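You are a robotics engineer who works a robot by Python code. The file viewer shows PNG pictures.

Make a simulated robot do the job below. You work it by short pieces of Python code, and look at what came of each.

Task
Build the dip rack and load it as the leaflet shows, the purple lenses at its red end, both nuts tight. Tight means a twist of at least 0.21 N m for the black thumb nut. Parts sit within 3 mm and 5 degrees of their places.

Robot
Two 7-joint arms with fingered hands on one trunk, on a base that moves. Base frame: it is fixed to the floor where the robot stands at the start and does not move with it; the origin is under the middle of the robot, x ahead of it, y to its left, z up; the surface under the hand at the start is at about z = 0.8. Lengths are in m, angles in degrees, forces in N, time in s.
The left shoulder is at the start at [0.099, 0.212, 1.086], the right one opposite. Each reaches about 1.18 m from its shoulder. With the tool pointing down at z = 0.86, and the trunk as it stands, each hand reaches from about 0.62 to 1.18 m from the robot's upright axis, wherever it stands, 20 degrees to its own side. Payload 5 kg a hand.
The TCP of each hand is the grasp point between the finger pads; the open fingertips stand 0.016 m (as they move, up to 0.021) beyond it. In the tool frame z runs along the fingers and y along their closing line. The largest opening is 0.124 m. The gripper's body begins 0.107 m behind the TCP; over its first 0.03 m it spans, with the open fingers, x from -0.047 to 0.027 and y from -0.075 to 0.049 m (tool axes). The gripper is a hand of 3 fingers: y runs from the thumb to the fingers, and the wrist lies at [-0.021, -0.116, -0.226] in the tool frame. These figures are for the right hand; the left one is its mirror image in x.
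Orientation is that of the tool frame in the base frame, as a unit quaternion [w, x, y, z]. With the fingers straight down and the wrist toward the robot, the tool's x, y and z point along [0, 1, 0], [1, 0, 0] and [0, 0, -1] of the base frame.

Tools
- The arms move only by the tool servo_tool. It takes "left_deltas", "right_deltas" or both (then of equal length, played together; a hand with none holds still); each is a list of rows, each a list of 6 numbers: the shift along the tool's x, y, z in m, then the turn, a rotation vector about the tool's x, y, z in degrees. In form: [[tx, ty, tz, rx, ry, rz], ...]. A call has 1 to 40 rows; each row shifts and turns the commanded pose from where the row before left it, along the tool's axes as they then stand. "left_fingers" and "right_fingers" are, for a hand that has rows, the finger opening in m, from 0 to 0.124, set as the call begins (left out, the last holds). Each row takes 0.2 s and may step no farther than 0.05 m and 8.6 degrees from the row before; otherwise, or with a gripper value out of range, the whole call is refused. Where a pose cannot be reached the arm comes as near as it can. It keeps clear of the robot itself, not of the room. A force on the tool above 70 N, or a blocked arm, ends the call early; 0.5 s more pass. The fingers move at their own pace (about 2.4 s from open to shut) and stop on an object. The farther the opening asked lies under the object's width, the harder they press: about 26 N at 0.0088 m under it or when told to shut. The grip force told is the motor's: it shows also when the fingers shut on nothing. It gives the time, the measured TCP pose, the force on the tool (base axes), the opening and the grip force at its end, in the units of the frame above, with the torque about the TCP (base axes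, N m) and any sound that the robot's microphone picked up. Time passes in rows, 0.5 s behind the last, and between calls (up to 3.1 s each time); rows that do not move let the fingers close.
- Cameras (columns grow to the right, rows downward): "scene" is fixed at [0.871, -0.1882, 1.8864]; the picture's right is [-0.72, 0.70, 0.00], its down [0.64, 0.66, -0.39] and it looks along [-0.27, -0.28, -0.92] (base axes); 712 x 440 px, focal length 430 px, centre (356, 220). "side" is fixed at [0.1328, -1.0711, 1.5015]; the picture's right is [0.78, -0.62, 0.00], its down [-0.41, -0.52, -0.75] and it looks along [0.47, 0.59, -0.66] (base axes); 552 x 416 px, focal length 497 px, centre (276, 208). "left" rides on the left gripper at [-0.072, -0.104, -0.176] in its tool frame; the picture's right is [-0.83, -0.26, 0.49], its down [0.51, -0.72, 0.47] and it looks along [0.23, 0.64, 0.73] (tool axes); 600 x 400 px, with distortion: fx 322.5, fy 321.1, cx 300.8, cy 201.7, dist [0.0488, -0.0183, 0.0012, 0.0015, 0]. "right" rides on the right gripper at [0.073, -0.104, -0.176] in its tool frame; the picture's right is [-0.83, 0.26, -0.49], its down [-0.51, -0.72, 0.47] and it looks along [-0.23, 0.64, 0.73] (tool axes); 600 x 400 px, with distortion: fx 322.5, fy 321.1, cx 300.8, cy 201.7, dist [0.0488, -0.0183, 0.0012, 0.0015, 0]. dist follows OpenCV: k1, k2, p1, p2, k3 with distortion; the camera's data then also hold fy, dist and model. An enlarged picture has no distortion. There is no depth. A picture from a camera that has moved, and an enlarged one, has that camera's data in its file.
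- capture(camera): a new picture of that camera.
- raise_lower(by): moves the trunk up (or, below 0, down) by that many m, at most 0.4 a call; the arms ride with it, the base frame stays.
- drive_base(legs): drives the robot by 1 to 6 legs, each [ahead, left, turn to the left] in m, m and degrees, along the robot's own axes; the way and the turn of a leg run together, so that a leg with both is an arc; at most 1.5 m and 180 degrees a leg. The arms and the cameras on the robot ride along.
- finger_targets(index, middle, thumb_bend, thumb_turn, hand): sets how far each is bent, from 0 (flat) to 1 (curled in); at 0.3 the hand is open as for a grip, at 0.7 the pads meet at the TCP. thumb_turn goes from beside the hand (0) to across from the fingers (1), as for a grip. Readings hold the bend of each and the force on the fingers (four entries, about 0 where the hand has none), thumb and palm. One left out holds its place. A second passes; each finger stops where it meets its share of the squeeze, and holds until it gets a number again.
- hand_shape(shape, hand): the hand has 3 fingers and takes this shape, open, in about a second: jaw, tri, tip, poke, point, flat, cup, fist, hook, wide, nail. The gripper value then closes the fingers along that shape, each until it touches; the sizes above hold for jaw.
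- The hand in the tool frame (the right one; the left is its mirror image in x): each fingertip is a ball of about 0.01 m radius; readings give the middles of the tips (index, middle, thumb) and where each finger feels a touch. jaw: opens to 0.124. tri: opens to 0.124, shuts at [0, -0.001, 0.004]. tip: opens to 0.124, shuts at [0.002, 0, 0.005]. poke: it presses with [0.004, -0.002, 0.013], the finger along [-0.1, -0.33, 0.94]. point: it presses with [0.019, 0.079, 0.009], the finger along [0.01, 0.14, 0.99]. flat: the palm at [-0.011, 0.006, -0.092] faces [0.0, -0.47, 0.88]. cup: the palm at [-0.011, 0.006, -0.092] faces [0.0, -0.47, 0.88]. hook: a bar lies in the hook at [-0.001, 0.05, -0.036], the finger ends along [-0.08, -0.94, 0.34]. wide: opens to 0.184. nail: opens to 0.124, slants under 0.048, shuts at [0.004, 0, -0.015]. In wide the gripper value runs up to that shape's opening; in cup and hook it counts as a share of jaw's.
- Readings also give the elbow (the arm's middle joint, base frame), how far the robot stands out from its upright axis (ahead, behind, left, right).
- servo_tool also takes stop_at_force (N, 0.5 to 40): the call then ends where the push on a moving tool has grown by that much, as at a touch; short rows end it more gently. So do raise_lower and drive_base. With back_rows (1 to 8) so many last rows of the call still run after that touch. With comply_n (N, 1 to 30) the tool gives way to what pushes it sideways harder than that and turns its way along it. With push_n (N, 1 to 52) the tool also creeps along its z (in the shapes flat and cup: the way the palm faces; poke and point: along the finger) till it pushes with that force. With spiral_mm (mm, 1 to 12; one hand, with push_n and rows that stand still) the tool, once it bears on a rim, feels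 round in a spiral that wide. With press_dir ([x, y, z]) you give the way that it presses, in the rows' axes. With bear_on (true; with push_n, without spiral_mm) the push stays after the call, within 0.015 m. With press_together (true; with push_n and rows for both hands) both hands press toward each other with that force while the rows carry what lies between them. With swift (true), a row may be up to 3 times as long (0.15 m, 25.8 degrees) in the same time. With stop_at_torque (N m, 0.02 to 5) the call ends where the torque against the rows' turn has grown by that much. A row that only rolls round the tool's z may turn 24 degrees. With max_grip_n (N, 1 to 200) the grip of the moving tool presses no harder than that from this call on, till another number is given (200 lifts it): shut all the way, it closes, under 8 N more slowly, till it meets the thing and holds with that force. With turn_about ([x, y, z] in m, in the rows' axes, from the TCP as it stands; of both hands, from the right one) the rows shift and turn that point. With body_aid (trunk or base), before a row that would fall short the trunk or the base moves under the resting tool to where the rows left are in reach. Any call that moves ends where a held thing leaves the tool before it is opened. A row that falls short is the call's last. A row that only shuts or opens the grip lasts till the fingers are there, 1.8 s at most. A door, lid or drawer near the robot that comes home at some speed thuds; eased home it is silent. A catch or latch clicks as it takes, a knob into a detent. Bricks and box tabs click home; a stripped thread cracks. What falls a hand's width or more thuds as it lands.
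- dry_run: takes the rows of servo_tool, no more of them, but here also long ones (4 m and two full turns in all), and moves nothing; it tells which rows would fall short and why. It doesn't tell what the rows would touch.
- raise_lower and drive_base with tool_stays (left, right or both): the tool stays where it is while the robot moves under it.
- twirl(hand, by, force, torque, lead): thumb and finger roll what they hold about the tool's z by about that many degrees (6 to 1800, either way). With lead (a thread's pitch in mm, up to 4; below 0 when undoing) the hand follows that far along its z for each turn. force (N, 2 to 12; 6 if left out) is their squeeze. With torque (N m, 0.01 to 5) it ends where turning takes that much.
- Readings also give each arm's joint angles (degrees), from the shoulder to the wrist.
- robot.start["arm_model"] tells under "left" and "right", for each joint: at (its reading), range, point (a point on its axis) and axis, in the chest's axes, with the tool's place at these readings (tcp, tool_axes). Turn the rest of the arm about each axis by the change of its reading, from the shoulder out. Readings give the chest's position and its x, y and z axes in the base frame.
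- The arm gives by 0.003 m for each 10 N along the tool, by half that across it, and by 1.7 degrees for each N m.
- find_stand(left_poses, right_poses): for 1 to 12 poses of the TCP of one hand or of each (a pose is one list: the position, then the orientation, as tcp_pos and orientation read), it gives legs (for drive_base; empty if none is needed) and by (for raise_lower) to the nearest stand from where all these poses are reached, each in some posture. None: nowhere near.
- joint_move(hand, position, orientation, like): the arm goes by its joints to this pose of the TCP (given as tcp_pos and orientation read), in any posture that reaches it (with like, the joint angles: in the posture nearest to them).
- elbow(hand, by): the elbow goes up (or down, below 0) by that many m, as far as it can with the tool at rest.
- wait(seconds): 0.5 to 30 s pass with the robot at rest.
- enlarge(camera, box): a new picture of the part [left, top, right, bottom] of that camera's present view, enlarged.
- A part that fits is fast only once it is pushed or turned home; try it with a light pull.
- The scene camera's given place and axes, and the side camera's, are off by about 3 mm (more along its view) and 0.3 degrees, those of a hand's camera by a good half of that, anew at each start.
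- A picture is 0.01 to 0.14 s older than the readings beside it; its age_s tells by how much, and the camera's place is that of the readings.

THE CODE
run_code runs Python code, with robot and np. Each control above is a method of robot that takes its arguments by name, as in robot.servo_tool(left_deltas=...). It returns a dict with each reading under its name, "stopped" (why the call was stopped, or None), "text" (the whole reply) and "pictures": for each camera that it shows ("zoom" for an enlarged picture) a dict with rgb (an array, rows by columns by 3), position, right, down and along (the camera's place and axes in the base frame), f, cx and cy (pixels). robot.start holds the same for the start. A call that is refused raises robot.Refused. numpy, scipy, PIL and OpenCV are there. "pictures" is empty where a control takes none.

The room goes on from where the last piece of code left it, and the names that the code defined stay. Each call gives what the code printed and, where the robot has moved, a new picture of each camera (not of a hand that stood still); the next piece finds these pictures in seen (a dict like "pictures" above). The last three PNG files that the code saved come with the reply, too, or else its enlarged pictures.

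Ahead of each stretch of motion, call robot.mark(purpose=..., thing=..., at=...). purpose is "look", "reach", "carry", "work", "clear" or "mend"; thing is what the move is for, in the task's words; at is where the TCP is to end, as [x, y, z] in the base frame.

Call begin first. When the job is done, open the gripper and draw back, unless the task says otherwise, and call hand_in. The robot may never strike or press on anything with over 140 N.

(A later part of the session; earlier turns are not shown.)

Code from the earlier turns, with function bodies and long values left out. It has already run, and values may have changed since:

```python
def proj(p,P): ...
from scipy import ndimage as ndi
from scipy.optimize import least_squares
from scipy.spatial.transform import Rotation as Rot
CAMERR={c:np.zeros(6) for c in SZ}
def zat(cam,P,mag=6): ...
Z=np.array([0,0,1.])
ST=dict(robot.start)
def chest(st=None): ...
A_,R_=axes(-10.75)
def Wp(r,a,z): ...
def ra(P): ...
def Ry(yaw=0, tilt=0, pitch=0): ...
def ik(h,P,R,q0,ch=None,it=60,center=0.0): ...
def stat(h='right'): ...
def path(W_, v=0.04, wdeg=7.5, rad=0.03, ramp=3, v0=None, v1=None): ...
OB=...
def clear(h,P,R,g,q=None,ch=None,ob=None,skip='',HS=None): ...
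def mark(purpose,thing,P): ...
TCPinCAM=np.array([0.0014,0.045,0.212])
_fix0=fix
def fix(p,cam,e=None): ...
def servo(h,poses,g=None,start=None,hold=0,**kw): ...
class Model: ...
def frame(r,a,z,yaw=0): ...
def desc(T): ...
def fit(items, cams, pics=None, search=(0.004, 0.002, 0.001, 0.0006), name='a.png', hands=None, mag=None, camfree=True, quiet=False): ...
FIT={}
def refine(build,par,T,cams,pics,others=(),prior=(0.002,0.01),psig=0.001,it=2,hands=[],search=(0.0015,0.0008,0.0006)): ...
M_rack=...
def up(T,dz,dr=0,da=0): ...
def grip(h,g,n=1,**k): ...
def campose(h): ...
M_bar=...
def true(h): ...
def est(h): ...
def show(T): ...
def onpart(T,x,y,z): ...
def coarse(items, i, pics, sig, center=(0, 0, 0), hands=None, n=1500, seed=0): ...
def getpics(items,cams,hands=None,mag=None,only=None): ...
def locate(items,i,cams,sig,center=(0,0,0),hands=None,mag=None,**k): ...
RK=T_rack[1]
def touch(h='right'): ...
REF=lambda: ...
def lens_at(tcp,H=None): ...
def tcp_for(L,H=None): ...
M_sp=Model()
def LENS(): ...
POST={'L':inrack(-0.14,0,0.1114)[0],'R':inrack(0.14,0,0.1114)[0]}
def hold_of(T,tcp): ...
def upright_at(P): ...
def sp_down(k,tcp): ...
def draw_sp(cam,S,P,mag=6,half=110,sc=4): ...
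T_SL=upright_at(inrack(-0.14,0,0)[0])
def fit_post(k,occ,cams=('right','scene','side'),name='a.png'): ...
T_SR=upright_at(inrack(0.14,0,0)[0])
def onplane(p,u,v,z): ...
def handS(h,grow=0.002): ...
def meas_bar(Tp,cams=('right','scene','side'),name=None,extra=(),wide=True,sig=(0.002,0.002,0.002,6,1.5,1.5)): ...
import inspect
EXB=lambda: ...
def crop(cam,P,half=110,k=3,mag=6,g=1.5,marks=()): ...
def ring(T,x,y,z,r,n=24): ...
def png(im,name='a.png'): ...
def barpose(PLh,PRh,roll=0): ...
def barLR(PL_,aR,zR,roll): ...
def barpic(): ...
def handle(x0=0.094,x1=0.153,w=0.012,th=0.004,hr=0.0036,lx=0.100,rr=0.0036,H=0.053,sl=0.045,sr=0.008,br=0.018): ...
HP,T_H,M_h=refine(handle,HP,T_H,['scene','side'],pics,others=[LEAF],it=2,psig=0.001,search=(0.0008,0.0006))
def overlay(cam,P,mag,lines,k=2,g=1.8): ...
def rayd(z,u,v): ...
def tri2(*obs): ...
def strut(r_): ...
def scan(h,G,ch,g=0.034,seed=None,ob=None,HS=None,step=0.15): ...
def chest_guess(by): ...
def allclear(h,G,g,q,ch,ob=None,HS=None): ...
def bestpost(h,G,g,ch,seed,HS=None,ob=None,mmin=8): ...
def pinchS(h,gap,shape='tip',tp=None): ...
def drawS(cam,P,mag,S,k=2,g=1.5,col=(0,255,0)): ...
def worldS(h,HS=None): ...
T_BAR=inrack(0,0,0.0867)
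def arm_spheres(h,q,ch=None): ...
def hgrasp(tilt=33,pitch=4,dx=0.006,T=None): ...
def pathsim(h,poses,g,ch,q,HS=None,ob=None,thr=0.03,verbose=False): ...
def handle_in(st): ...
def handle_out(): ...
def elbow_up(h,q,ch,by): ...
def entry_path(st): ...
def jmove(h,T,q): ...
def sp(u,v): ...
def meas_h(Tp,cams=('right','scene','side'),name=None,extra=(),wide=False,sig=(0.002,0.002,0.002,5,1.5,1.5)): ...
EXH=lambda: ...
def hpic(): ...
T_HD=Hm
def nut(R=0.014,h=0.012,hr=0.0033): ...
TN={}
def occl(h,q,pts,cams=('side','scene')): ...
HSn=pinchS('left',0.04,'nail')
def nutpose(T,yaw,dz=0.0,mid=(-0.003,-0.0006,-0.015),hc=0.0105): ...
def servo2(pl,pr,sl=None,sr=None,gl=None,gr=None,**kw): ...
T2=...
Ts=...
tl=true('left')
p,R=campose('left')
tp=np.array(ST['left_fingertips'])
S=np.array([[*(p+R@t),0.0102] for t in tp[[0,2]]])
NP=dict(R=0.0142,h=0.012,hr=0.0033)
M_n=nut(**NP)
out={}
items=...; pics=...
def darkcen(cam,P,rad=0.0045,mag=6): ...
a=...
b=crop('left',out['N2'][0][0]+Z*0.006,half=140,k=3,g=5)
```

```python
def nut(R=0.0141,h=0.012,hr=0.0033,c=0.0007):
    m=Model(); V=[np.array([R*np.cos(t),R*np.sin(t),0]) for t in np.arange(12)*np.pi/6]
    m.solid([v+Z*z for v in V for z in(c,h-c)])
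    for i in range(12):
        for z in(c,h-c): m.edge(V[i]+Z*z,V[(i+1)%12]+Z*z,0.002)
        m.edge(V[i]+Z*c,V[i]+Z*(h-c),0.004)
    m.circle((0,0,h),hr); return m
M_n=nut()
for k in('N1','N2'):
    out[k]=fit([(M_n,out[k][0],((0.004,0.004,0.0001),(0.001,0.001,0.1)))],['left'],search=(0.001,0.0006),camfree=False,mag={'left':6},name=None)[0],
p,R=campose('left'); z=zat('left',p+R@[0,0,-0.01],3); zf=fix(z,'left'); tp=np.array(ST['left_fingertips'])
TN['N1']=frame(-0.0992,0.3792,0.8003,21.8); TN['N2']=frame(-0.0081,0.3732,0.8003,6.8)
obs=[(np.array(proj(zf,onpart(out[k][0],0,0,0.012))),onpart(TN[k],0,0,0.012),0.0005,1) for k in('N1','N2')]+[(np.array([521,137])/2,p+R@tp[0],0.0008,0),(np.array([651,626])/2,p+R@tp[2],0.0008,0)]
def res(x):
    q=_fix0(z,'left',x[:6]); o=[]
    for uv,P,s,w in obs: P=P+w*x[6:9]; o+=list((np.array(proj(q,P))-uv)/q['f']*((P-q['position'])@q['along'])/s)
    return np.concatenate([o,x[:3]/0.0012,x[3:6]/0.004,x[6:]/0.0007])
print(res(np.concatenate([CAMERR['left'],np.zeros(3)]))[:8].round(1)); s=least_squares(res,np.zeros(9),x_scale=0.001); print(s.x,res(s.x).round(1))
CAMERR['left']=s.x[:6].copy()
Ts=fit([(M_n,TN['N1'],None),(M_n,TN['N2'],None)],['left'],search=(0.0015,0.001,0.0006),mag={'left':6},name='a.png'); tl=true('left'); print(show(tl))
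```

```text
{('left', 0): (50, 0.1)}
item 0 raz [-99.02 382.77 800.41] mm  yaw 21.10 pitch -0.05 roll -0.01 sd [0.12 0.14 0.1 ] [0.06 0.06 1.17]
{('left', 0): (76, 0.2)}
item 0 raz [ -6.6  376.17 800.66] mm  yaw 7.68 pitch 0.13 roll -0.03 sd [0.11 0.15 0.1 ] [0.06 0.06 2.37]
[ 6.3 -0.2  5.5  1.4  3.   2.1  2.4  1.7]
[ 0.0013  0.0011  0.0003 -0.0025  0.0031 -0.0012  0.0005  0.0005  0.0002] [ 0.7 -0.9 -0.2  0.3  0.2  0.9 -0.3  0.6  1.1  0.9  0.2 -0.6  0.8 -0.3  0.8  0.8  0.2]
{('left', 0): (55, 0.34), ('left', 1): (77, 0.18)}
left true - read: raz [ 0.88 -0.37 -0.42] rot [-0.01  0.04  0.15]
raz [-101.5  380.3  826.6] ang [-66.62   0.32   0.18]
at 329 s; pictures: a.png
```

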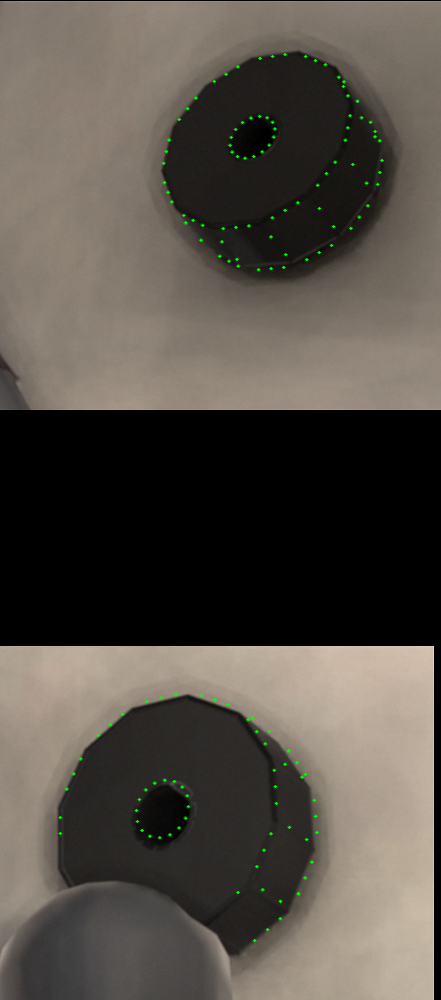

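```python
def nutpose(T,yaw,z=0.7947,tilt=-1.0,mid=(-0.003,-0.0004,-0.0152)):
    R=Ry(yaw,tilt); P=T[0]-R@np.array(mid); P[2]=z; return P,R
qL=np.array(ST['left_joint angles'])
for yaw in(-58,-61,-76,-78):
    G=nutpose(TN['N1'],yaw); print(yaw); pathsim('left',path([tl,G],v=0.01),0.04,chest(),qL,HS=HSn,ob=OB,thr=0.025)
```

```text
-58
   7 rows err 0.0001 margin (40, 6, array([ 75.,  17., -41.,  60.,  63., -65., -38.])) end [ 75.  17. -41.  60.  63. -65. -38.] elbow [-0.37 -0.08  1.  ] {'leafbase': (22, 't', 6), 'wall': (7, 'palm', 6), 'table': (-1, 't', 6)}
-61
   7 rows err 0.0001 margin (40, 6, array([ 76.,  17., -41.,  58.,  65., -66., -42.])) end [ 76.  17. -41.  58.  65. -66. -42.] elbow [-0.36 -0.07  1.  ] {'leafbase': (23, 't', 6), 'wall': (8, 'palm', 6), 'table': (-1, 't', 6)}
-76
   7 rows err 0.0001 margin (37, 6, array([ 80.,  14., -41.,  49.,  73., -72., -62.])) end [ 80.  14. -41.  49.  73. -72. -62.] elbow [-0.34 -0.05  1.03] {'wall': (11, 'palm', 0), 'table': (-1, 't', 6)}
-78
   7 rows err 0.0001 margin (36, 5, array([ 80.,  13., -41.,  48.,  73., -73., -63.])) end [ 80.  13. -41.  47.  74. -73. -64.] elbow [-0.34 -0.05  1.03] {'wall': (9, 'wrist', 6), 'table': (-1, 't', 6)}
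at 329 s; pictures: none, as the robot has not moved
```

```python
G=nutpose(TN['N1'],-76.5)
pl=path([tl,up(G,0.014),up(G,-0.002)],v=0.0055,wdeg=2.5,ramp=0,rad=0.004)
r=servo('left',pl,start=tl,stop_at_force=2.5); print(len(pl),r['stopped']); stat('left')
def nut_in_tool(Tp,cams=('left',),name=None,extra=(),pr=((0.002,0.002,0.0002),(0.002,0.002,0.2)),wide=None):
    items=[(M_n,Tp,pr)]+list(extra)
    if wide: Ts=locate(items,0,list(cams),list(wide),center=(0,0,0.006),mag={'left':6},name=name,quiet=True)
    else: Ts=fit(items,list(cams),search=(0.0015,0.001,0.0006),mag={'left':6},name=name,quiet=True)
    t=true('left'); T=Ts[0]; H=hold_of(T,t); n={c:(sum(len(m[2]) for m in FIT['meas'] if m[0]==c and m[1]==0)) for c in cams}
    print(desc(T),n,'| nut centre in tool',((onpart(T,0,0,0.006)-t[0])@t[1]*1000).round(1),'axis',H[1][:,2].round(3),'| true',show(t)); return T,t
Nm,tl=nut_in_tool(TN['N1'],extra=[(M_n,TN['N2'],None)],name='a.png')
```

```text
t 331.4 stopped: stopped in row 7 (left hand): the force on the tool changed by as much as was asked; the commanded pose now lies on the row's line, as far along as the tool got | left joints allow a turn about the tool's z of: [20.0, -180.0] ; stopped in row 7 (left hand): the force on the tool changed by as much as was asked; the commanded pose now lies on the row's line, as far along as the tool got
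7 stopped in row 7 (left hand): the force on the tool changed by as much as was asked; the commanded pose now lies on the row's line, as far along as the tool got
left raz [-0.0986  0.3832  0.7953] ang [-76.73  -1.37  -0.14] F [ 0.2 -0.1  1.1] M [-0.01, -0.02, -0.02] gap 0.0401 grip 0.1 
   q [80.4, 13.7, -41.6, 48.3, 74.0, -72.5, -62.5] bend [0.68, 0.93, 0.5, 1.0] ff [0.5, 0.0, 0.0, 0.1, 0.0, 0.0] 
   tips [[-0.0034, 0.0301, -0.0148], [0.0128, -0.0038, -0.0561], [-0.0025, -0.0303, -0.0161]] nail
raz [-100.04  379.61  800.32] mm  yaw 23.90 pitch -0.01 roll 0.01 {'left': 64} | nut centre in tool [ -3.1  -0.2 -10.6] axis [-0.002  0.021 -1.   ] | true raz [-100.4  382.7  795.7] ang [-76.74  -1.23  -0.1 ]
at 331 s; pictures: scene, left, side, a.png
```

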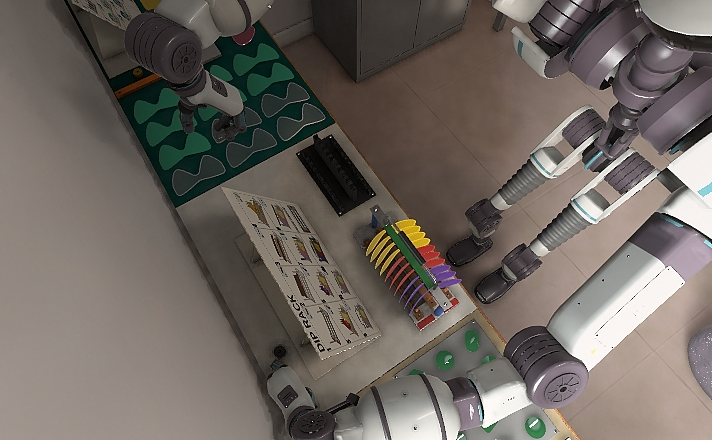

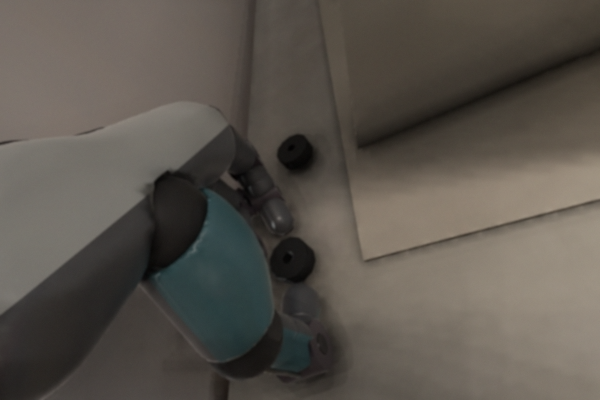

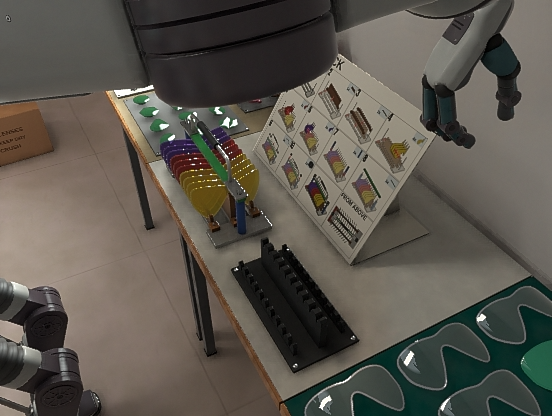

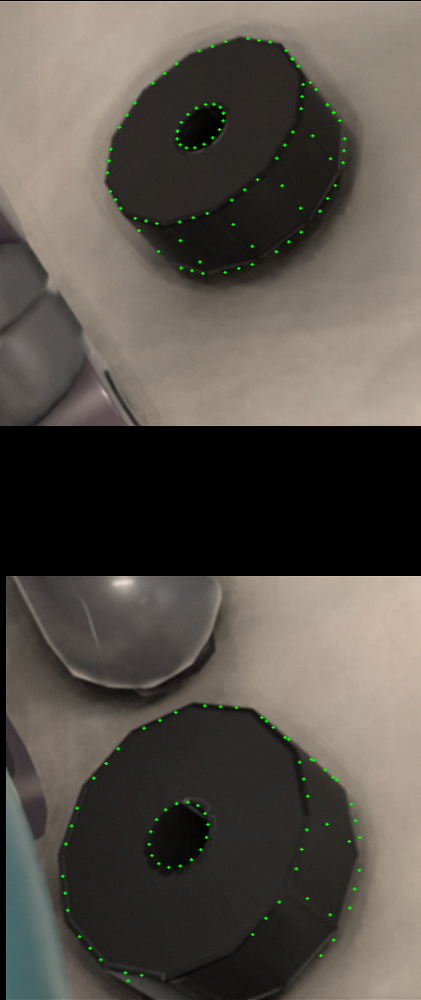

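```python
r=grip('left',0.0,6,max_grip_n=7,push_n=2.5); print(r['stopped']); stat('left'); print(touch('left'))
Nm,tl=nut_in_tool(Nm,extra=[(M_n,TN['N2'],None)],name='a.png')
```

```text
t 334.1 stopped: None | left joints allow a turn about the tool's z of: [20.0, -180.0]
None
left raz [-0.0977  0.3832  0.7955] ang [-76.73  -1.37  -0.14] F [-0.1 -0.6  2.5] M [-0.08, 0.01, 0.01] gap 0.0214 grip 6.8 
   q [80.4, 13.6, -41.6, 48.1, 74.0, -72.5, -62.6] bend [0.73, 1.0, 0.5, 1.0] ff [8.6, 0.1, 0.1, 0.0, 6.6, 0.0] 
   tips [[-0.0047, 0.0198, -0.0147], [0.0134, -0.0027, -0.0709], [-0.0026, -0.0227, -0.0164]] nail
   touch [[-0.0063, 0.0129, -0.0117], None, [-0.001, -0.0145, -0.0157]] mean [0.18, 0.34, 2.56]
None
raz [-98.69 379.41 800.35] mm  yaw 19.75 pitch -0.01 roll 0.01 {'left': 50} | nut centre in tool [ -3.9  -0.1 -12. ] axis [ 0.     0.022 -1.   ] | true raz [-99.3 383.3 794.4] ang [-76.73  -1.26   0.03]
at 334 s; pictures: scene, left, side, a.png
```

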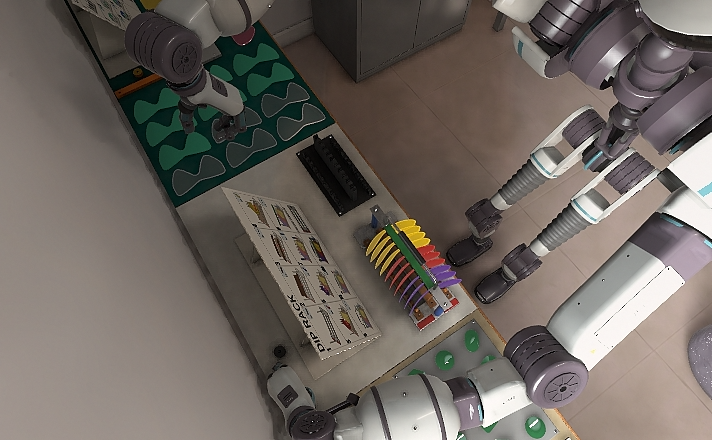

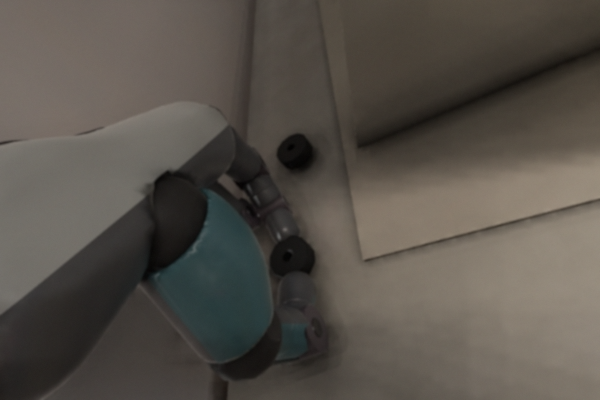

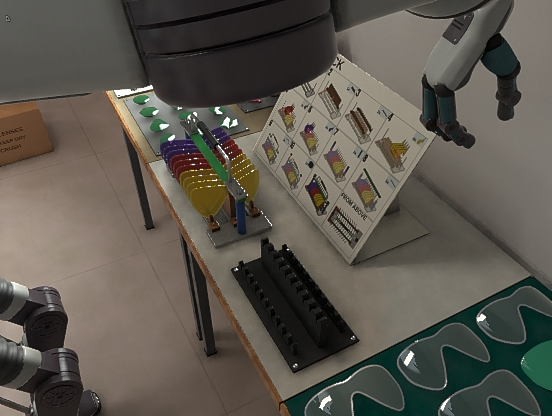

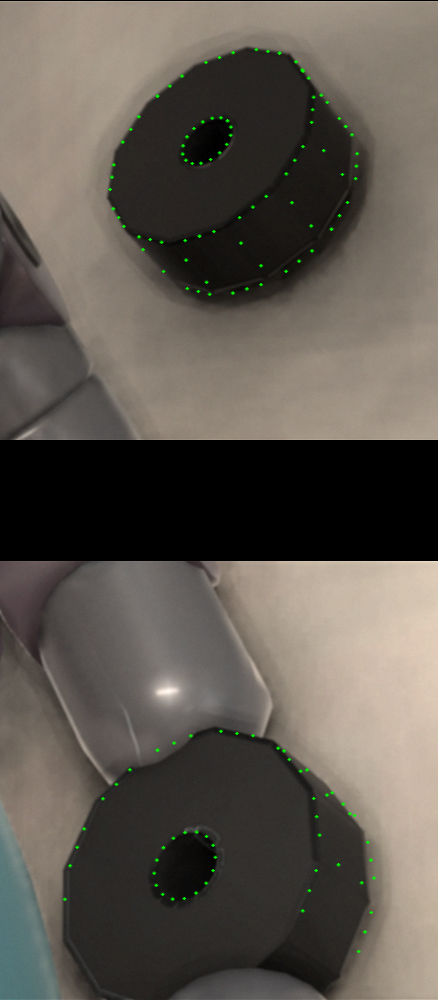

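```python
HOLDN=hold_of(Nm,tl)
mark('carry','black thumb nut',POST['R'])
tg=[up(tl,0.004),up(tl,0.012),up(tl,0.02,-0.001,-0.001),up(tl,0.03,-0.003,-0.003)]
r=servo('left',tg,start=tl,hold=2); print(r['stopped']); stat('left'); print(touch('left'))
Nm,tl=nut_in_tool(lens_at(est('left'),HOLDN),extra=[(M_n,TN['N2'],None)],pr=((0.002,0.002,0.001),(0.1,0.1,0.2)),name='a.png',wide=[0.001,0.001,0.0005,4,4,3])
```

```text
t 335.4 stopped: None | left joints allow a turn about the tool's z of: [30.0, -180.0]
None
left raz [-0.1018  0.3803  0.8231] ang [-76.73  -1.26  -0.03] F [ 0.8  0.2 -0.6] M [-0.04, -0.01, 0.03] gap 0.0212 grip 6.7 
   q [80.7, 15.1, -41.2, 52.2, 73.8, -74.5, -59.7] bend [0.72, 1.0, 0.5, 1.0] ff [5.9, 0.0, 0.0, 0.0, 6.0, 0.0] 
   tips [[-0.0048, 0.0203, -0.014], [0.0134, -0.0027, -0.0709], [-0.0026, -0.0227, -0.0164]] nail
   touch [[-0.0061, 0.0117, -0.014], None, [-0.0009, -0.0145, -0.016]] mean [0.01, 0.33, 0.11]
None
coarse raz [-102.21  376.41  830.24] mm  yaw 20.42 pitch 0.99 roll 1.06
raz [-102.17  376.57  830.14] mm  yaw 16.81 pitch 0.57 roll 0.49 {'left': 49} | nut centre in tool [ -3.8   0.  -11.8] axis [-0.009  0.029 -1.   ] | true raz [-102.8  380.2  824.3] ang [-76.63  -1.08  -0.07]
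at 335 s; pictures: scene, left, side, a.png
```

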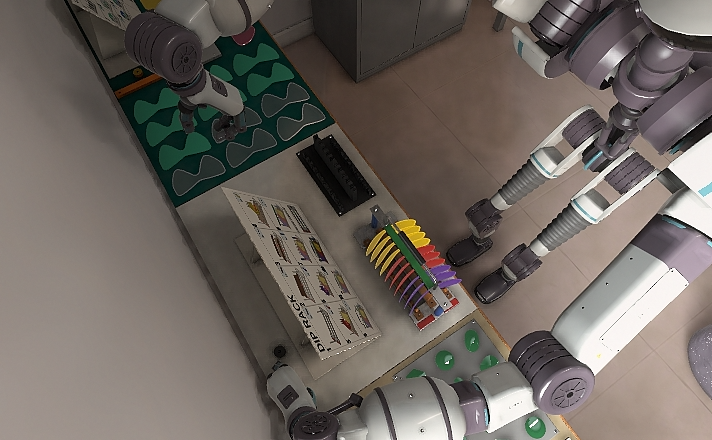

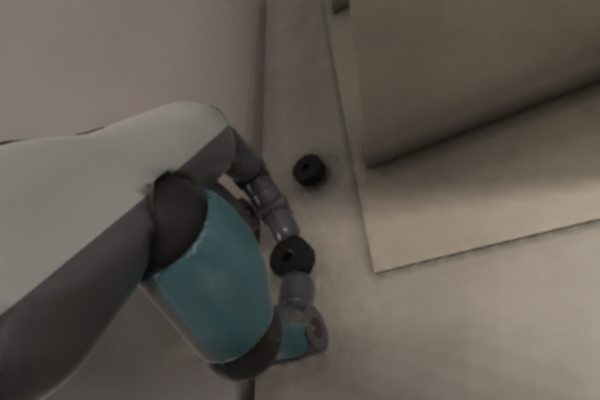

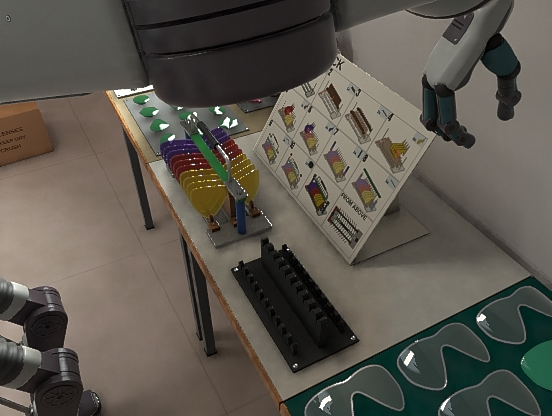

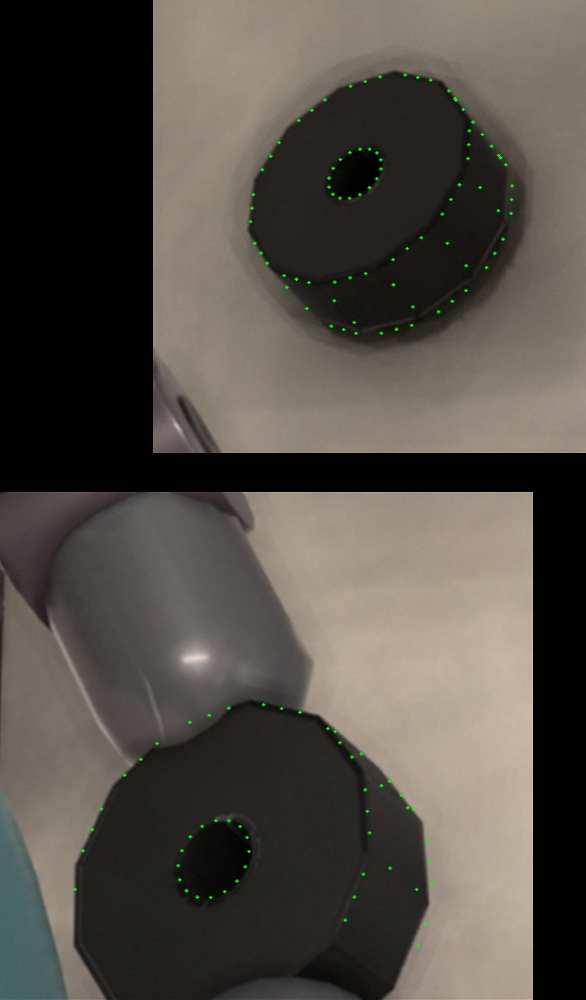

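```python
HOLDN=hold_of(Nm,tl); CN=(onpart(Nm,0,0,0.006)-tl[0])@tl[1]
def post_pose(k,yaw,dz,tilt=-1.3,pitch=0,c=None):
    R=Ry(yaw,tilt,pitch); return POST[k]+Z*(0.006+dz)-R@(CN if c is None else c),R
HSc=pinchS('left',0.022,'nail',ST['left_fingertips']); HSc=(np.vstack([HSc[0],[[*CN,0.015]]]),HSc[1]+['nut'])
Gp=post_pose('R',15,0.015); qL=np.array(ST['left_joint angles'])
Wl=[tl,(Wp(-0.135,0.365,0.90),Ry(-72,-1)),(Wp(-0.215,0.30,1.0),Ry(-58,-1)),(Wp(-0.19,0.10,1.04),Ry(-35,-1)),(Wp(0.10,0.0,1.03),Ry(10,-1)),up(Gp,0.05),Gp]
pl=path(Wl,v=0.042,rad=[0.04,0.06,0.1,0.04,0.02],v0=2,v1=4)
q=pathsim('left',pl,0.022,chest(),qL,HS=HSc,ob=OB,thr=0.04,verbose=True)
for yaw in(60,40,15,-15,-40,-60):
    G=post_pose('R',yaw,-0.0125); qq,e,m=ik('left',*G,q); c=clear('left',*G,0.03,qq,ob=OB,HS=pinchS('left',0.032,'nail')); print(yaw,qq.round(0),round(m),{k:(round(v[0]*1000),v[1]) for k,v in c.items() if v[0]<0.02})
```

```text
0 raz [-108.   377.8  836.6] ang [-75.88  -1.07  -0.06] [ 81.  16. -41.  54.  74. -75. -58.] {'wall': (16, 'wrist'), 'table': (33, 'nut')}
1 raz [-118.4  372.8  861.1] ang [-74.38  -1.04  -0.04] [ 81.  18. -41.  59.  73. -76. -54.] {'wall': (23, 'palm')}
2 raz [-135.8  362.9  896.3] ang [-71.72  -1.01  -0.01] [ 80.  21. -40.  65.  73. -78. -48.] {'wall': (31, 'palm')}
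3 raz [-156.9  347.2  927.3] ang [-68.17  -1.    -0.  ] [ 79.  25. -38.  72.  73. -79. -41.] {'leaflet': (40, 'palm')}
4 raz [-179.5  328.8  955.6] ang [-64.21  -1.     0.  ] [ 78.  29. -37.  79.  72. -80. -35.] {'leaflet': (33, 'palm')}
5 raz [-199.   305.7  982.4] ang [-59.89  -1.     0.  ] [ 77.  32. -35.  85.  71. -81. -28.] {'leaflet': (36, 'i')}
6 raz [-208.4  272.1 1002.5] ang [-55.03  -1.     0.  ] [ 75.  36. -34.  94.  70. -82. -19.] {'leaflet': (35, 'i')}
7 raz [-206.7  233.2 1013.4] ang [-50.32  -1.     0.  ] [ 72.  39. -33. 103.  67. -82. -10.] {}
8 raz [-201.5  193.7 1021.2] ang [-45.75  -1.     0.  ] [ 70.  41. -32. 111.  65. -83.  -1.] {}
9 raz [-191.7  155.  1028.4] ang [-40.7  -1.   -0. ] [ 68.  43. -32. 118.  61. -85.   9.] {}
10 raz [-172.1  120.  1033.8] ang [-34.83  -1.     0.  ] [ 67.  43. -33. 125.  56. -88.  20.] {}
11 raz [-143.1   92.  1036.6] ang [-28.53  -1.     0.  ] [ 67.  40. -35. 130.  50. -94.  31.] {}
12 raz [-107.6   72.4 1037. ] ang [-22.3  -1.    0. ] [  69.   36.  -39.  133.   43. -100.   41.] {}
13 raz [ -69.5   58.5 1035.8] ang [-16.3  -1.    0. ] [  71.   30.  -44.  134.   37. -107.   49.] {}
14 raz [ -31.1   45.2 1034.5] ang [-10.34  -1.    -0.  ] [  72.   24.  -49.  134.   31. -114.   56.] {}
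15 raz [   7.3   32.  1033.2] ang [-4.39 -1.   -0.  ] [  84.   24.  -63.  133.   35. -114.   76.] {}
16 raz [  45.7   18.7 1031.9] ang [ 1.57 -1.   -0.  ] [  96.   21.  -75.  131.   41. -114.   93.] {}
17 raz [  84.     6.1 1028.1] ang [ 7.48 -1.02  0.  ] [ 104.   15.  -84.  127.   47. -115.  107.] {}
18 raz [ 117.    -0.5 1006.8] ang [12.33 -1.14  0.  ] [ 106.   10.  -88.  123.   49. -115.  116.] {}
19 raz [133.7  -1.1 979.1] ang [14.61 -1.28  0.  ] [ 104.    7.  -91.  120.   47. -115.  119.] {'legR': (32, 'nut')}
20 raz [136.5  -1.2 955.1] ang [15.  -1.3  0. ] [ 103.    7.  -93.  119.   45. -114.  120.] {'postR': (32, 'nut'), 'handle': (38, 'nut'), 'legR': (24, 'nut')}
21 raz [136.5  -1.2 938.8] ang [15.  -1.3  0. ] [ 102.    7.  -94.  119.   44. -113.  120.] {'postR': (16, 'nut'), 'handle': (29, 'm'), 'spR': (39, 'nut'), 'bar': (31, 'nut'), 'legR': (23, 'nut'), 'plR': (27, 'nut')}
22 raz [136.5  -1.2 930.7] ang [15.  -1.3  0. ] [ 101.    7.  -95.  119.   43. -112.  120.] {'postR': (7, 'nut'), 'handle': (25, 'm'), 'spR': (30, 'nut'), 'bar': (22, 'nut'), 'legR': (20, 'm'), 'plR': (18, 'nut')}
   23 rows err 0.0001 margin (0, 17, array([ 104.,   15.,  -84.,  127.,   47., -115.,  107.])) end [ 101.    7.  -95.  119.   43. -112.  120.] elbow [-0.28  0.01  1.16] {'leaflet': (33, 'palm', 4), 'wall': (16, 'wrist', 0), 'table': (33, 'nut', 0), 'postR': (7, 'nut', 22), 'handle': (25, 'm', 22), 'spR': (30, 'nut', 22), 'bar': (22, 'nut', 22), 'legR': (20, 'm', 22), 'plR': (18, 'nut', 22)}
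60 [ 110.   -4. -104.  103.   75. -115.  167.] 0 {'postR': (12, 't'), 'handle': (-4, 'm'), 'spR': (15, 't'), 'bar': (5, 'i'), 'legR': (-11, 'm'), 'plR': (0, 'i')}
40 [ 108.    0. -103.  110.   61. -113.  150.] 2 {'postR': (12, 't'), 'handle': (5, 'm'), 'spR': (15, 't'), 'bar': (7, 't'), 'legR': (-1, 'm'), 'plR': (3, 't')}
15 [ 100.    7.  -97.  118.   41. -111.  121.] 4 {'postR': (13, 'i'), 'spR': (16, 't'), 'bar': (10, 't'), 'legR': (8, 'm'), 'plR': (6, 't')}
-15 [ 105.   15. -101.  123.   36.  -88.   98.] 21 {'postR': (12, 'i'), 'spR': (16, 't'), 'bar': (9, 't'), 'legR': (14, 'm'), 'plR': (5, 't')}
-40 [ 109.   20. -104.  123.   39.  -67.   77.] 21 {'postR': (11, 'i'), 'spR': (14, 't'), 'bar': (5, 't'), 'legR': (14, 't'), 'plR': (1, 't')}
-60 [ 113.   22. -108.  121.   47.  -48.   56.] 23 {'postR': (11, 'i'), 'handle': (3, 't'), 'lenses': (17, 't'), 'spR': (15, 't'), 'bar': (2, 't'), 'legR': (3, 't'), 'plR': (-2, 't')}
at 335 s; pictures: none, as the robot has not moved
```

```python
Gp=post_pose('R',-10,0.008)
Wl=[tl,(Wp(-0.135,0.365,0.90),Ry(-72,-1)),(Wp(-0.215,0.30,0.99),Ry(-62,-1)),(Wp(-0.19,0.10,1.025),Ry(-50,-1)),(Wp(0.11,0.0,1.01),Ry(-15,-1)),up(Gp,0.045),Gp]
pl=path(Wl,v=0.042,rad=[0.04,0.06,0.1,0.035,0.02],v0=2,v1=4)
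q=pathsim('left',pl,0.022,chest(),qL,HS=HSc,ob=OB,thr=0.04)
r=servo('left',pl,start=tl); print(r['stopped']); stat('left')
EXN=lambda: REF()+LENS()+[(M_sp,T_SL,None),(M_sp,T_SR,None),(M_bar,T_BAR,None),(M_h,T_HD,None)]
Nm,tl=nut_in_tool(lens_at(est('left'),HOLDN),cams=('left','scene','side'),extra=EXN(),pr=((0.002,0.002,0.002),(0.1,0.1,0.2)),name='a.png',wide=[0.0012,0.0012,0.001,4,4,3])
print((ra(Nm[0])-ra(POST['R']))*1000)
```

```text
22 rows err 0.0001 margin (0, 17, array([  75.,   10.,  -63.,  128.,   23., -115.,   63.])) end [  71.   10.  -70.  123.   14. -110.   68.] elbow [-0.3  -0.1   0.95] {'leaflet': (33, 'palm', 4), 'wall': (16, 'wrist', 0), 'table': (34, 'nut', 0), 'postR': (0, 'nut', 21), 'handle': (31, 'm', 21), 'spR': (23, 'nut', 21), 'bar': (15, 'nut', 21), 'legR': (23, 'm', 21), 'plR': (11, 'nut', 21)}
t 340.3 stopped: None | left joints allow a turn about the tool's z of: [260.0, -70.0]
None
left raz [0.1365 0.     0.9239] ang [-10.18  -1.52  -0.21] F [0.3 0.3 0.9] M [-0.01, -0.02, 0.03] gap 0.0216 grip 6.6 
   q [83.4, 13.4, -80.8, 123.7, 24.6, -105.5, 82.0] bend [0.73, 1.0, 0.5, 1.0] ff [6.6, 0.0, 0.0, 0.1, 6.5, 0.0] 
   tips [[-0.005, 0.0191, -0.0152], [0.0134, -0.0027, -0.0709], [-0.0042, -0.0224, -0.0163]] nail
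coarse raz [141.39  -4.14 931.35] mm  yaw 87.75 pitch 1.92 roll -2.23
raz [141.23  -3.72 930.84] mm  yaw 85.38 pitch 1.99 roll -1.95 {'left': 47, 'scene': 5, 'side': 57} | nut centre in tool [ -5.   -1.5 -14. ] axis [ 0.038  0.059 -0.998] | true raz [136.4  -0.7 922.9] ang [-9.99 -1.58  0.03]
[ 1.0325 -3.2839  9.3414]
at 340 s; pictures: scene, left, side, a.png
```

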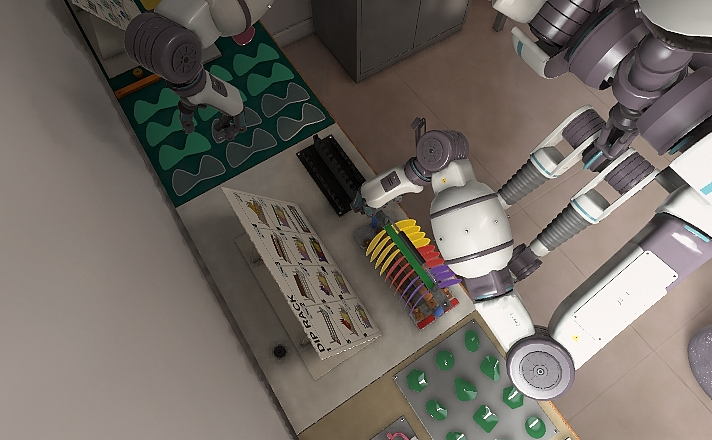

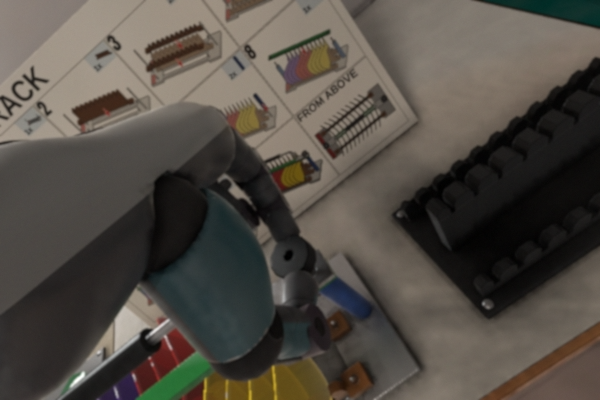

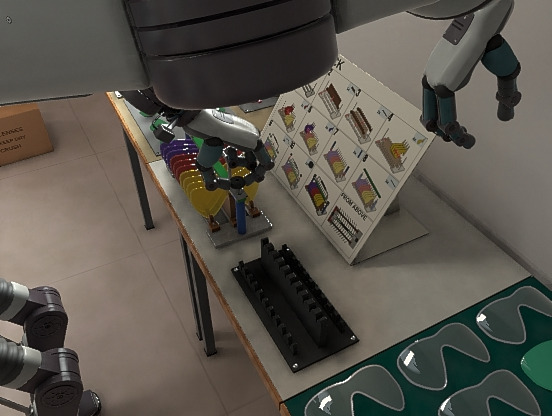

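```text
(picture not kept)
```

```python
print(ra(np.array(ST['left_elbow'])))
CE0=CAMERR['left'].copy()
items=EXN()+[(M_n,Nm,'occ')]; pics=getpics(items,['left'],mag={'left':4})
for it in range(5):
    fit(items,['left'],pics=pics,search=(0.0012,0.0008,0.0006),name=None,quiet=it<4); k=FIT['x'][-6:].copy(); k[:3]-=np.cross(k[3:],TCPinCAM); CAMERR['left']=CAMERR['left']+k
print(CE0,CAMERR['left'])
Nm,tl=nut_in_tool(Nm,cams=('left','side'),extra=EXN(),pr=((0.002,0.002,0.002),(0.1,0.1,0.2)))
print((ra(Nm[0])-ra(POST['R']))*1000)
def npic(k,cams=('left','side')):
    ims=[]; TP=(POST[k],RK)
    for cam in cams:
        mk=[(ring(TP,0,0,0,0.002),(255,0,0)),(ring(TP,0,0,-0.012,0.003),(255,0,0)),(ring(Nm,0,0,0.012,0.0033),(255,255,0)),(ring(Nm,0,0,0.0113,0.0141,12),(0,255,0)),(ring(Nm,0,0,0.0007,0.0141,12),(0,255,255))]
        ims.append(crop(cam,onpart(Nm,0,0,0.002),half=190,k=2,g=2.2,marks=mk) if cam=='left' else crop(cam,onpart(Nm,0,0,0.002),half=95,k=4,g=2.2,marks=mk))
    png(np.hstack(ims))
npic('R')
```

```text
[-0.3272 -0.0446  1.0278]
{('left', 0): (52, 0.09), ('left', 1): (52, 0.26), ('left', 2): (74, 0.18), ('left', 15): (44, 0.26), ('left', 16): (34, 0.19), ('left', 17): (45, 0.13)}
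left true - read: raz [ 0.   -0.    0.01] rot [-0.  0.  0.]
[ 0.0013  0.0011  0.0003 -0.0025  0.0031 -0.0012] [ 0.0018  0.0015  0.0006 -0.0024  0.0004 -0.0048]
raz [141.49  -3.83 931.14] mm  yaw 84.67 pitch 1.78 roll -2.21 {'left': 46, 'side': 60} | nut centre in tool [ -5.   -1.7 -13.8] axis [ 0.043  0.053 -0.998] | true raz [136.7  -0.7 923.4] ang [-10.14  -1.46   0.1 ]
[ 1.2908 -3.3988  9.6376]
at 340 s; pictures: a.png
```

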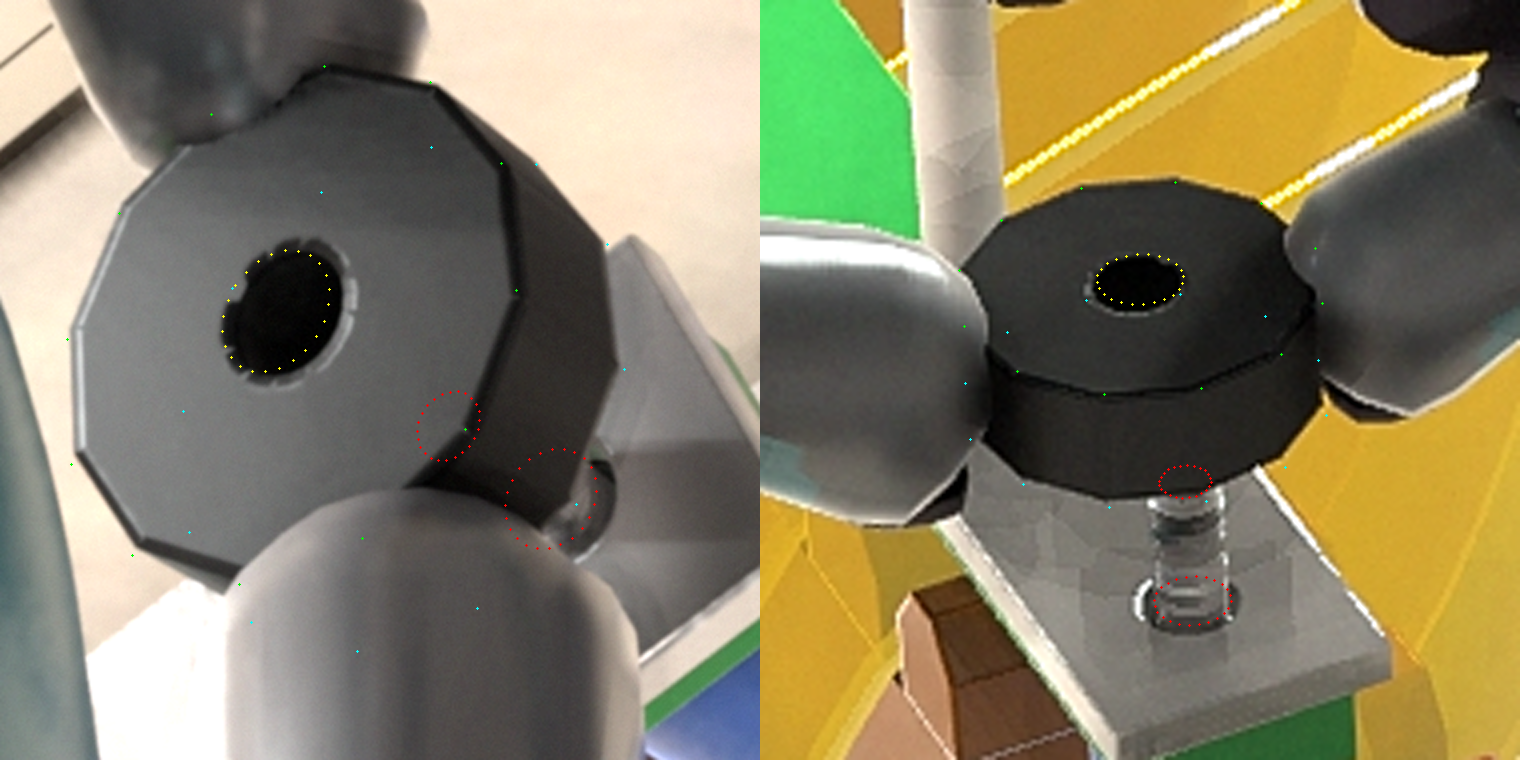

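```python
ex=[(m,T,('occ' if p is None and m is not M_h and m is not M_rack else p)) for m,T,p in EXN()]
pics=getpics([(M_n,Nm,None)],['left','side'],mag={'left':6})
par,T,m=refine(nut,dict(R=0.014,h=0.0112,hr=0.0033,c=0.0005),up(Nm,0.0006),['left','side'],pics,others=[],prior=(0.002,0.05),it=3,psig=0.0005,hands=[handS('left',0.0)],search=(0.0008,0.0005))
print((ra(T[0])-ra(POST['R']))*1000, ((onpart(T,0,0,par['h']/2)-tl[0])@tl[1]*1000).round(1))
fit([(m,T,None)],['left','side'],pics=pics,search=(0.0005,),name='a.png',hands=[handS('left',0.0)])
```

```text
{'R': np.float64(13.89), 'h': np.float64(10.42), 'hr': np.float64(3.39), 'c': np.float64(0.13)} raz [141.64  -3.85 932.39] mm  yaw 83.89 pitch 1.03 roll -1.68
[ 1.4444 -3.419  10.893 ] [ -5.2  -1.8 -14.3]
{('left', 0): (54, 0.09), ('side', 0): (62, 0.07)}
left true - read: raz [-0.01 -0.05 -0.  ] rot [0.   0.01 0.  ]
at 340 s; pictures: a.png
```

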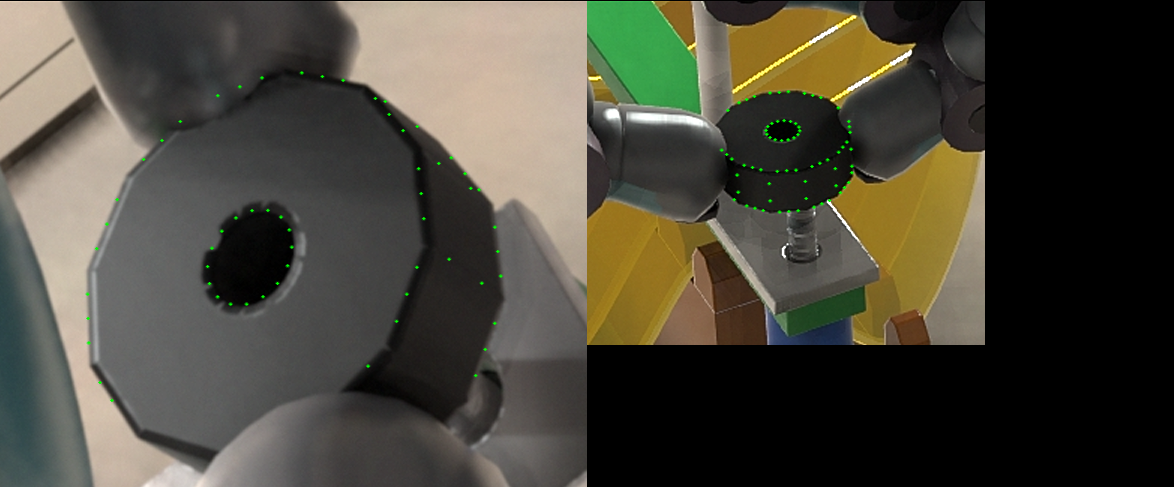

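```python
NPAR=dict(R=0.01392,h=0.0104,hr=0.0034,c=0.00013); M_n=nut(**NPAR); Nm=T; NB=0.0028
def nut_in_tool(Tp,cams=('left',),name=None,extra=(),pr=((0.002,0.002,0.002),(0.05,0.05,0.2)),wide=None,k=None):
    items=[(M_n,Tp,pr)]+list(extra); hands=[handS('left',0.0),handS('right')]
    if wide: Ts=locate(items,0,list(cams),list(wide),center=(0,0,0.005),mag={'left':5},name=name,quiet=True,hands=hands)
    else: Ts=fit(items,list(cams),search=(0.0015,0.001,0.0006),mag={'left':5},name=name,quiet=True,hands=hands)
    t=true('left') if 'left' in FIT['hc'] else est('left'); T=Ts[0]; H=hold_of(T,t); n={c:(sum(len(m[2]) for m in FIT['meas'] if m[0]==c and m[1]==0)) for c in cams}
    print(desc(T),n,'| disc centre in tool',((onpart(T,0,0,0.0052)-t[0])@t[1]*1000).round(1),'| true',show(t))
    if k: print('   disc bottom from post tip',((ra(T[0])-ra(POST[k]))*1000).round(2))
    return T,t
def level(T,P):
    z=T[1][:,2]; w=np.cross(z,Z); return P,Rot.from_rotvec(w).as_matrix()@T[1]
def npic(k,cams=('left','side')):
    ims=[]; TP=(POST[k],RK)
    for cam in cams:
        mk=[(ring(TP,0,0,0,0.002),(255,0,0)),(ring(Nm,0,0,0.0104,0.0034),(255,255,0)),(ring(Nm,0,0,0.0104,0.0139,12),(0,255,0)),(ring(Nm,0,0,0.0,0.0139,12),(0,255,255))]
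        ims.append(crop(cam,onpart(Nm,0,0,0.002),half=190,k=2,g=2.2,marks=mk) if cam=='left' else crop(cam,onpart(Nm,0,0,0.002),half=95,k=4,g=2.2,marks=mk))
    png(np.hstack(ims))
HOLDN=hold_of(Nm,tl); Nt=level(Nm,POST['R']+Z*(NB+0.002)+R_*0.0002); G2=tcp_for(Nt,HOLDN); print(show(tl),show(G2))
r=servo('left',path([tl,G2],v=0.003,wdeg=1,ramp=1),start=tl,stop_at_force=2); print(r['stopped']); stat('left')
Nm,tl=nut_in_tool(Nt,cams=('left','side'),extra=EXN(),wide=[0.0008,0.0008,0.0008,2,2,2],k='R'); npic('R')
```

```text
raz [136.7  -0.7 923.4] ang [-10.14  -1.46   0.1 ] raz [135.2   2.9 917.5] ang [-10.2   -2.36   1.85]
t 341.5 stopped: None | left joints allow a turn about the tool's z of: [260.0, -70.0]
None
left raz [0.1331 0.0016 0.9174] ang [-10.15  -2.22   1.4 ] F [-0.7  0.1 -0.1] M [-0.01, -0.02, -0.01] gap 0.0216 grip 6.9 
   q [83.6, 13.2, -81.9, 123.1, 23.5, -105.9, 81.6] bend [0.73, 1.0, 0.5, 1.0] ff [6.4, 0.1, 0.0, 0.1, 6.3, 0.0] 
   tips [[-0.005, 0.0191, -0.0152], [0.0134, -0.0027, -0.0709], [-0.0034, -0.023, -0.016]] nail
coarse raz [137.79  -1.48 925.28] mm  yaw 90.14 pitch 0.71 roll 0.14
raz [137.93  -0.83 925.69] mm  yaw 86.04 pitch -0.68 roll 0.96 {'left': 60, 'side': 58} | disc centre in tool [ -3.8  -0.4 -12.7] | true raz [134.    0.6 918.3] ang [-10.1   -1.92   1.51]
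   disc bottom from post tip [-2.27 -0.4   4.19]
at 342 s; pictures: scene, left, side, a.png
```

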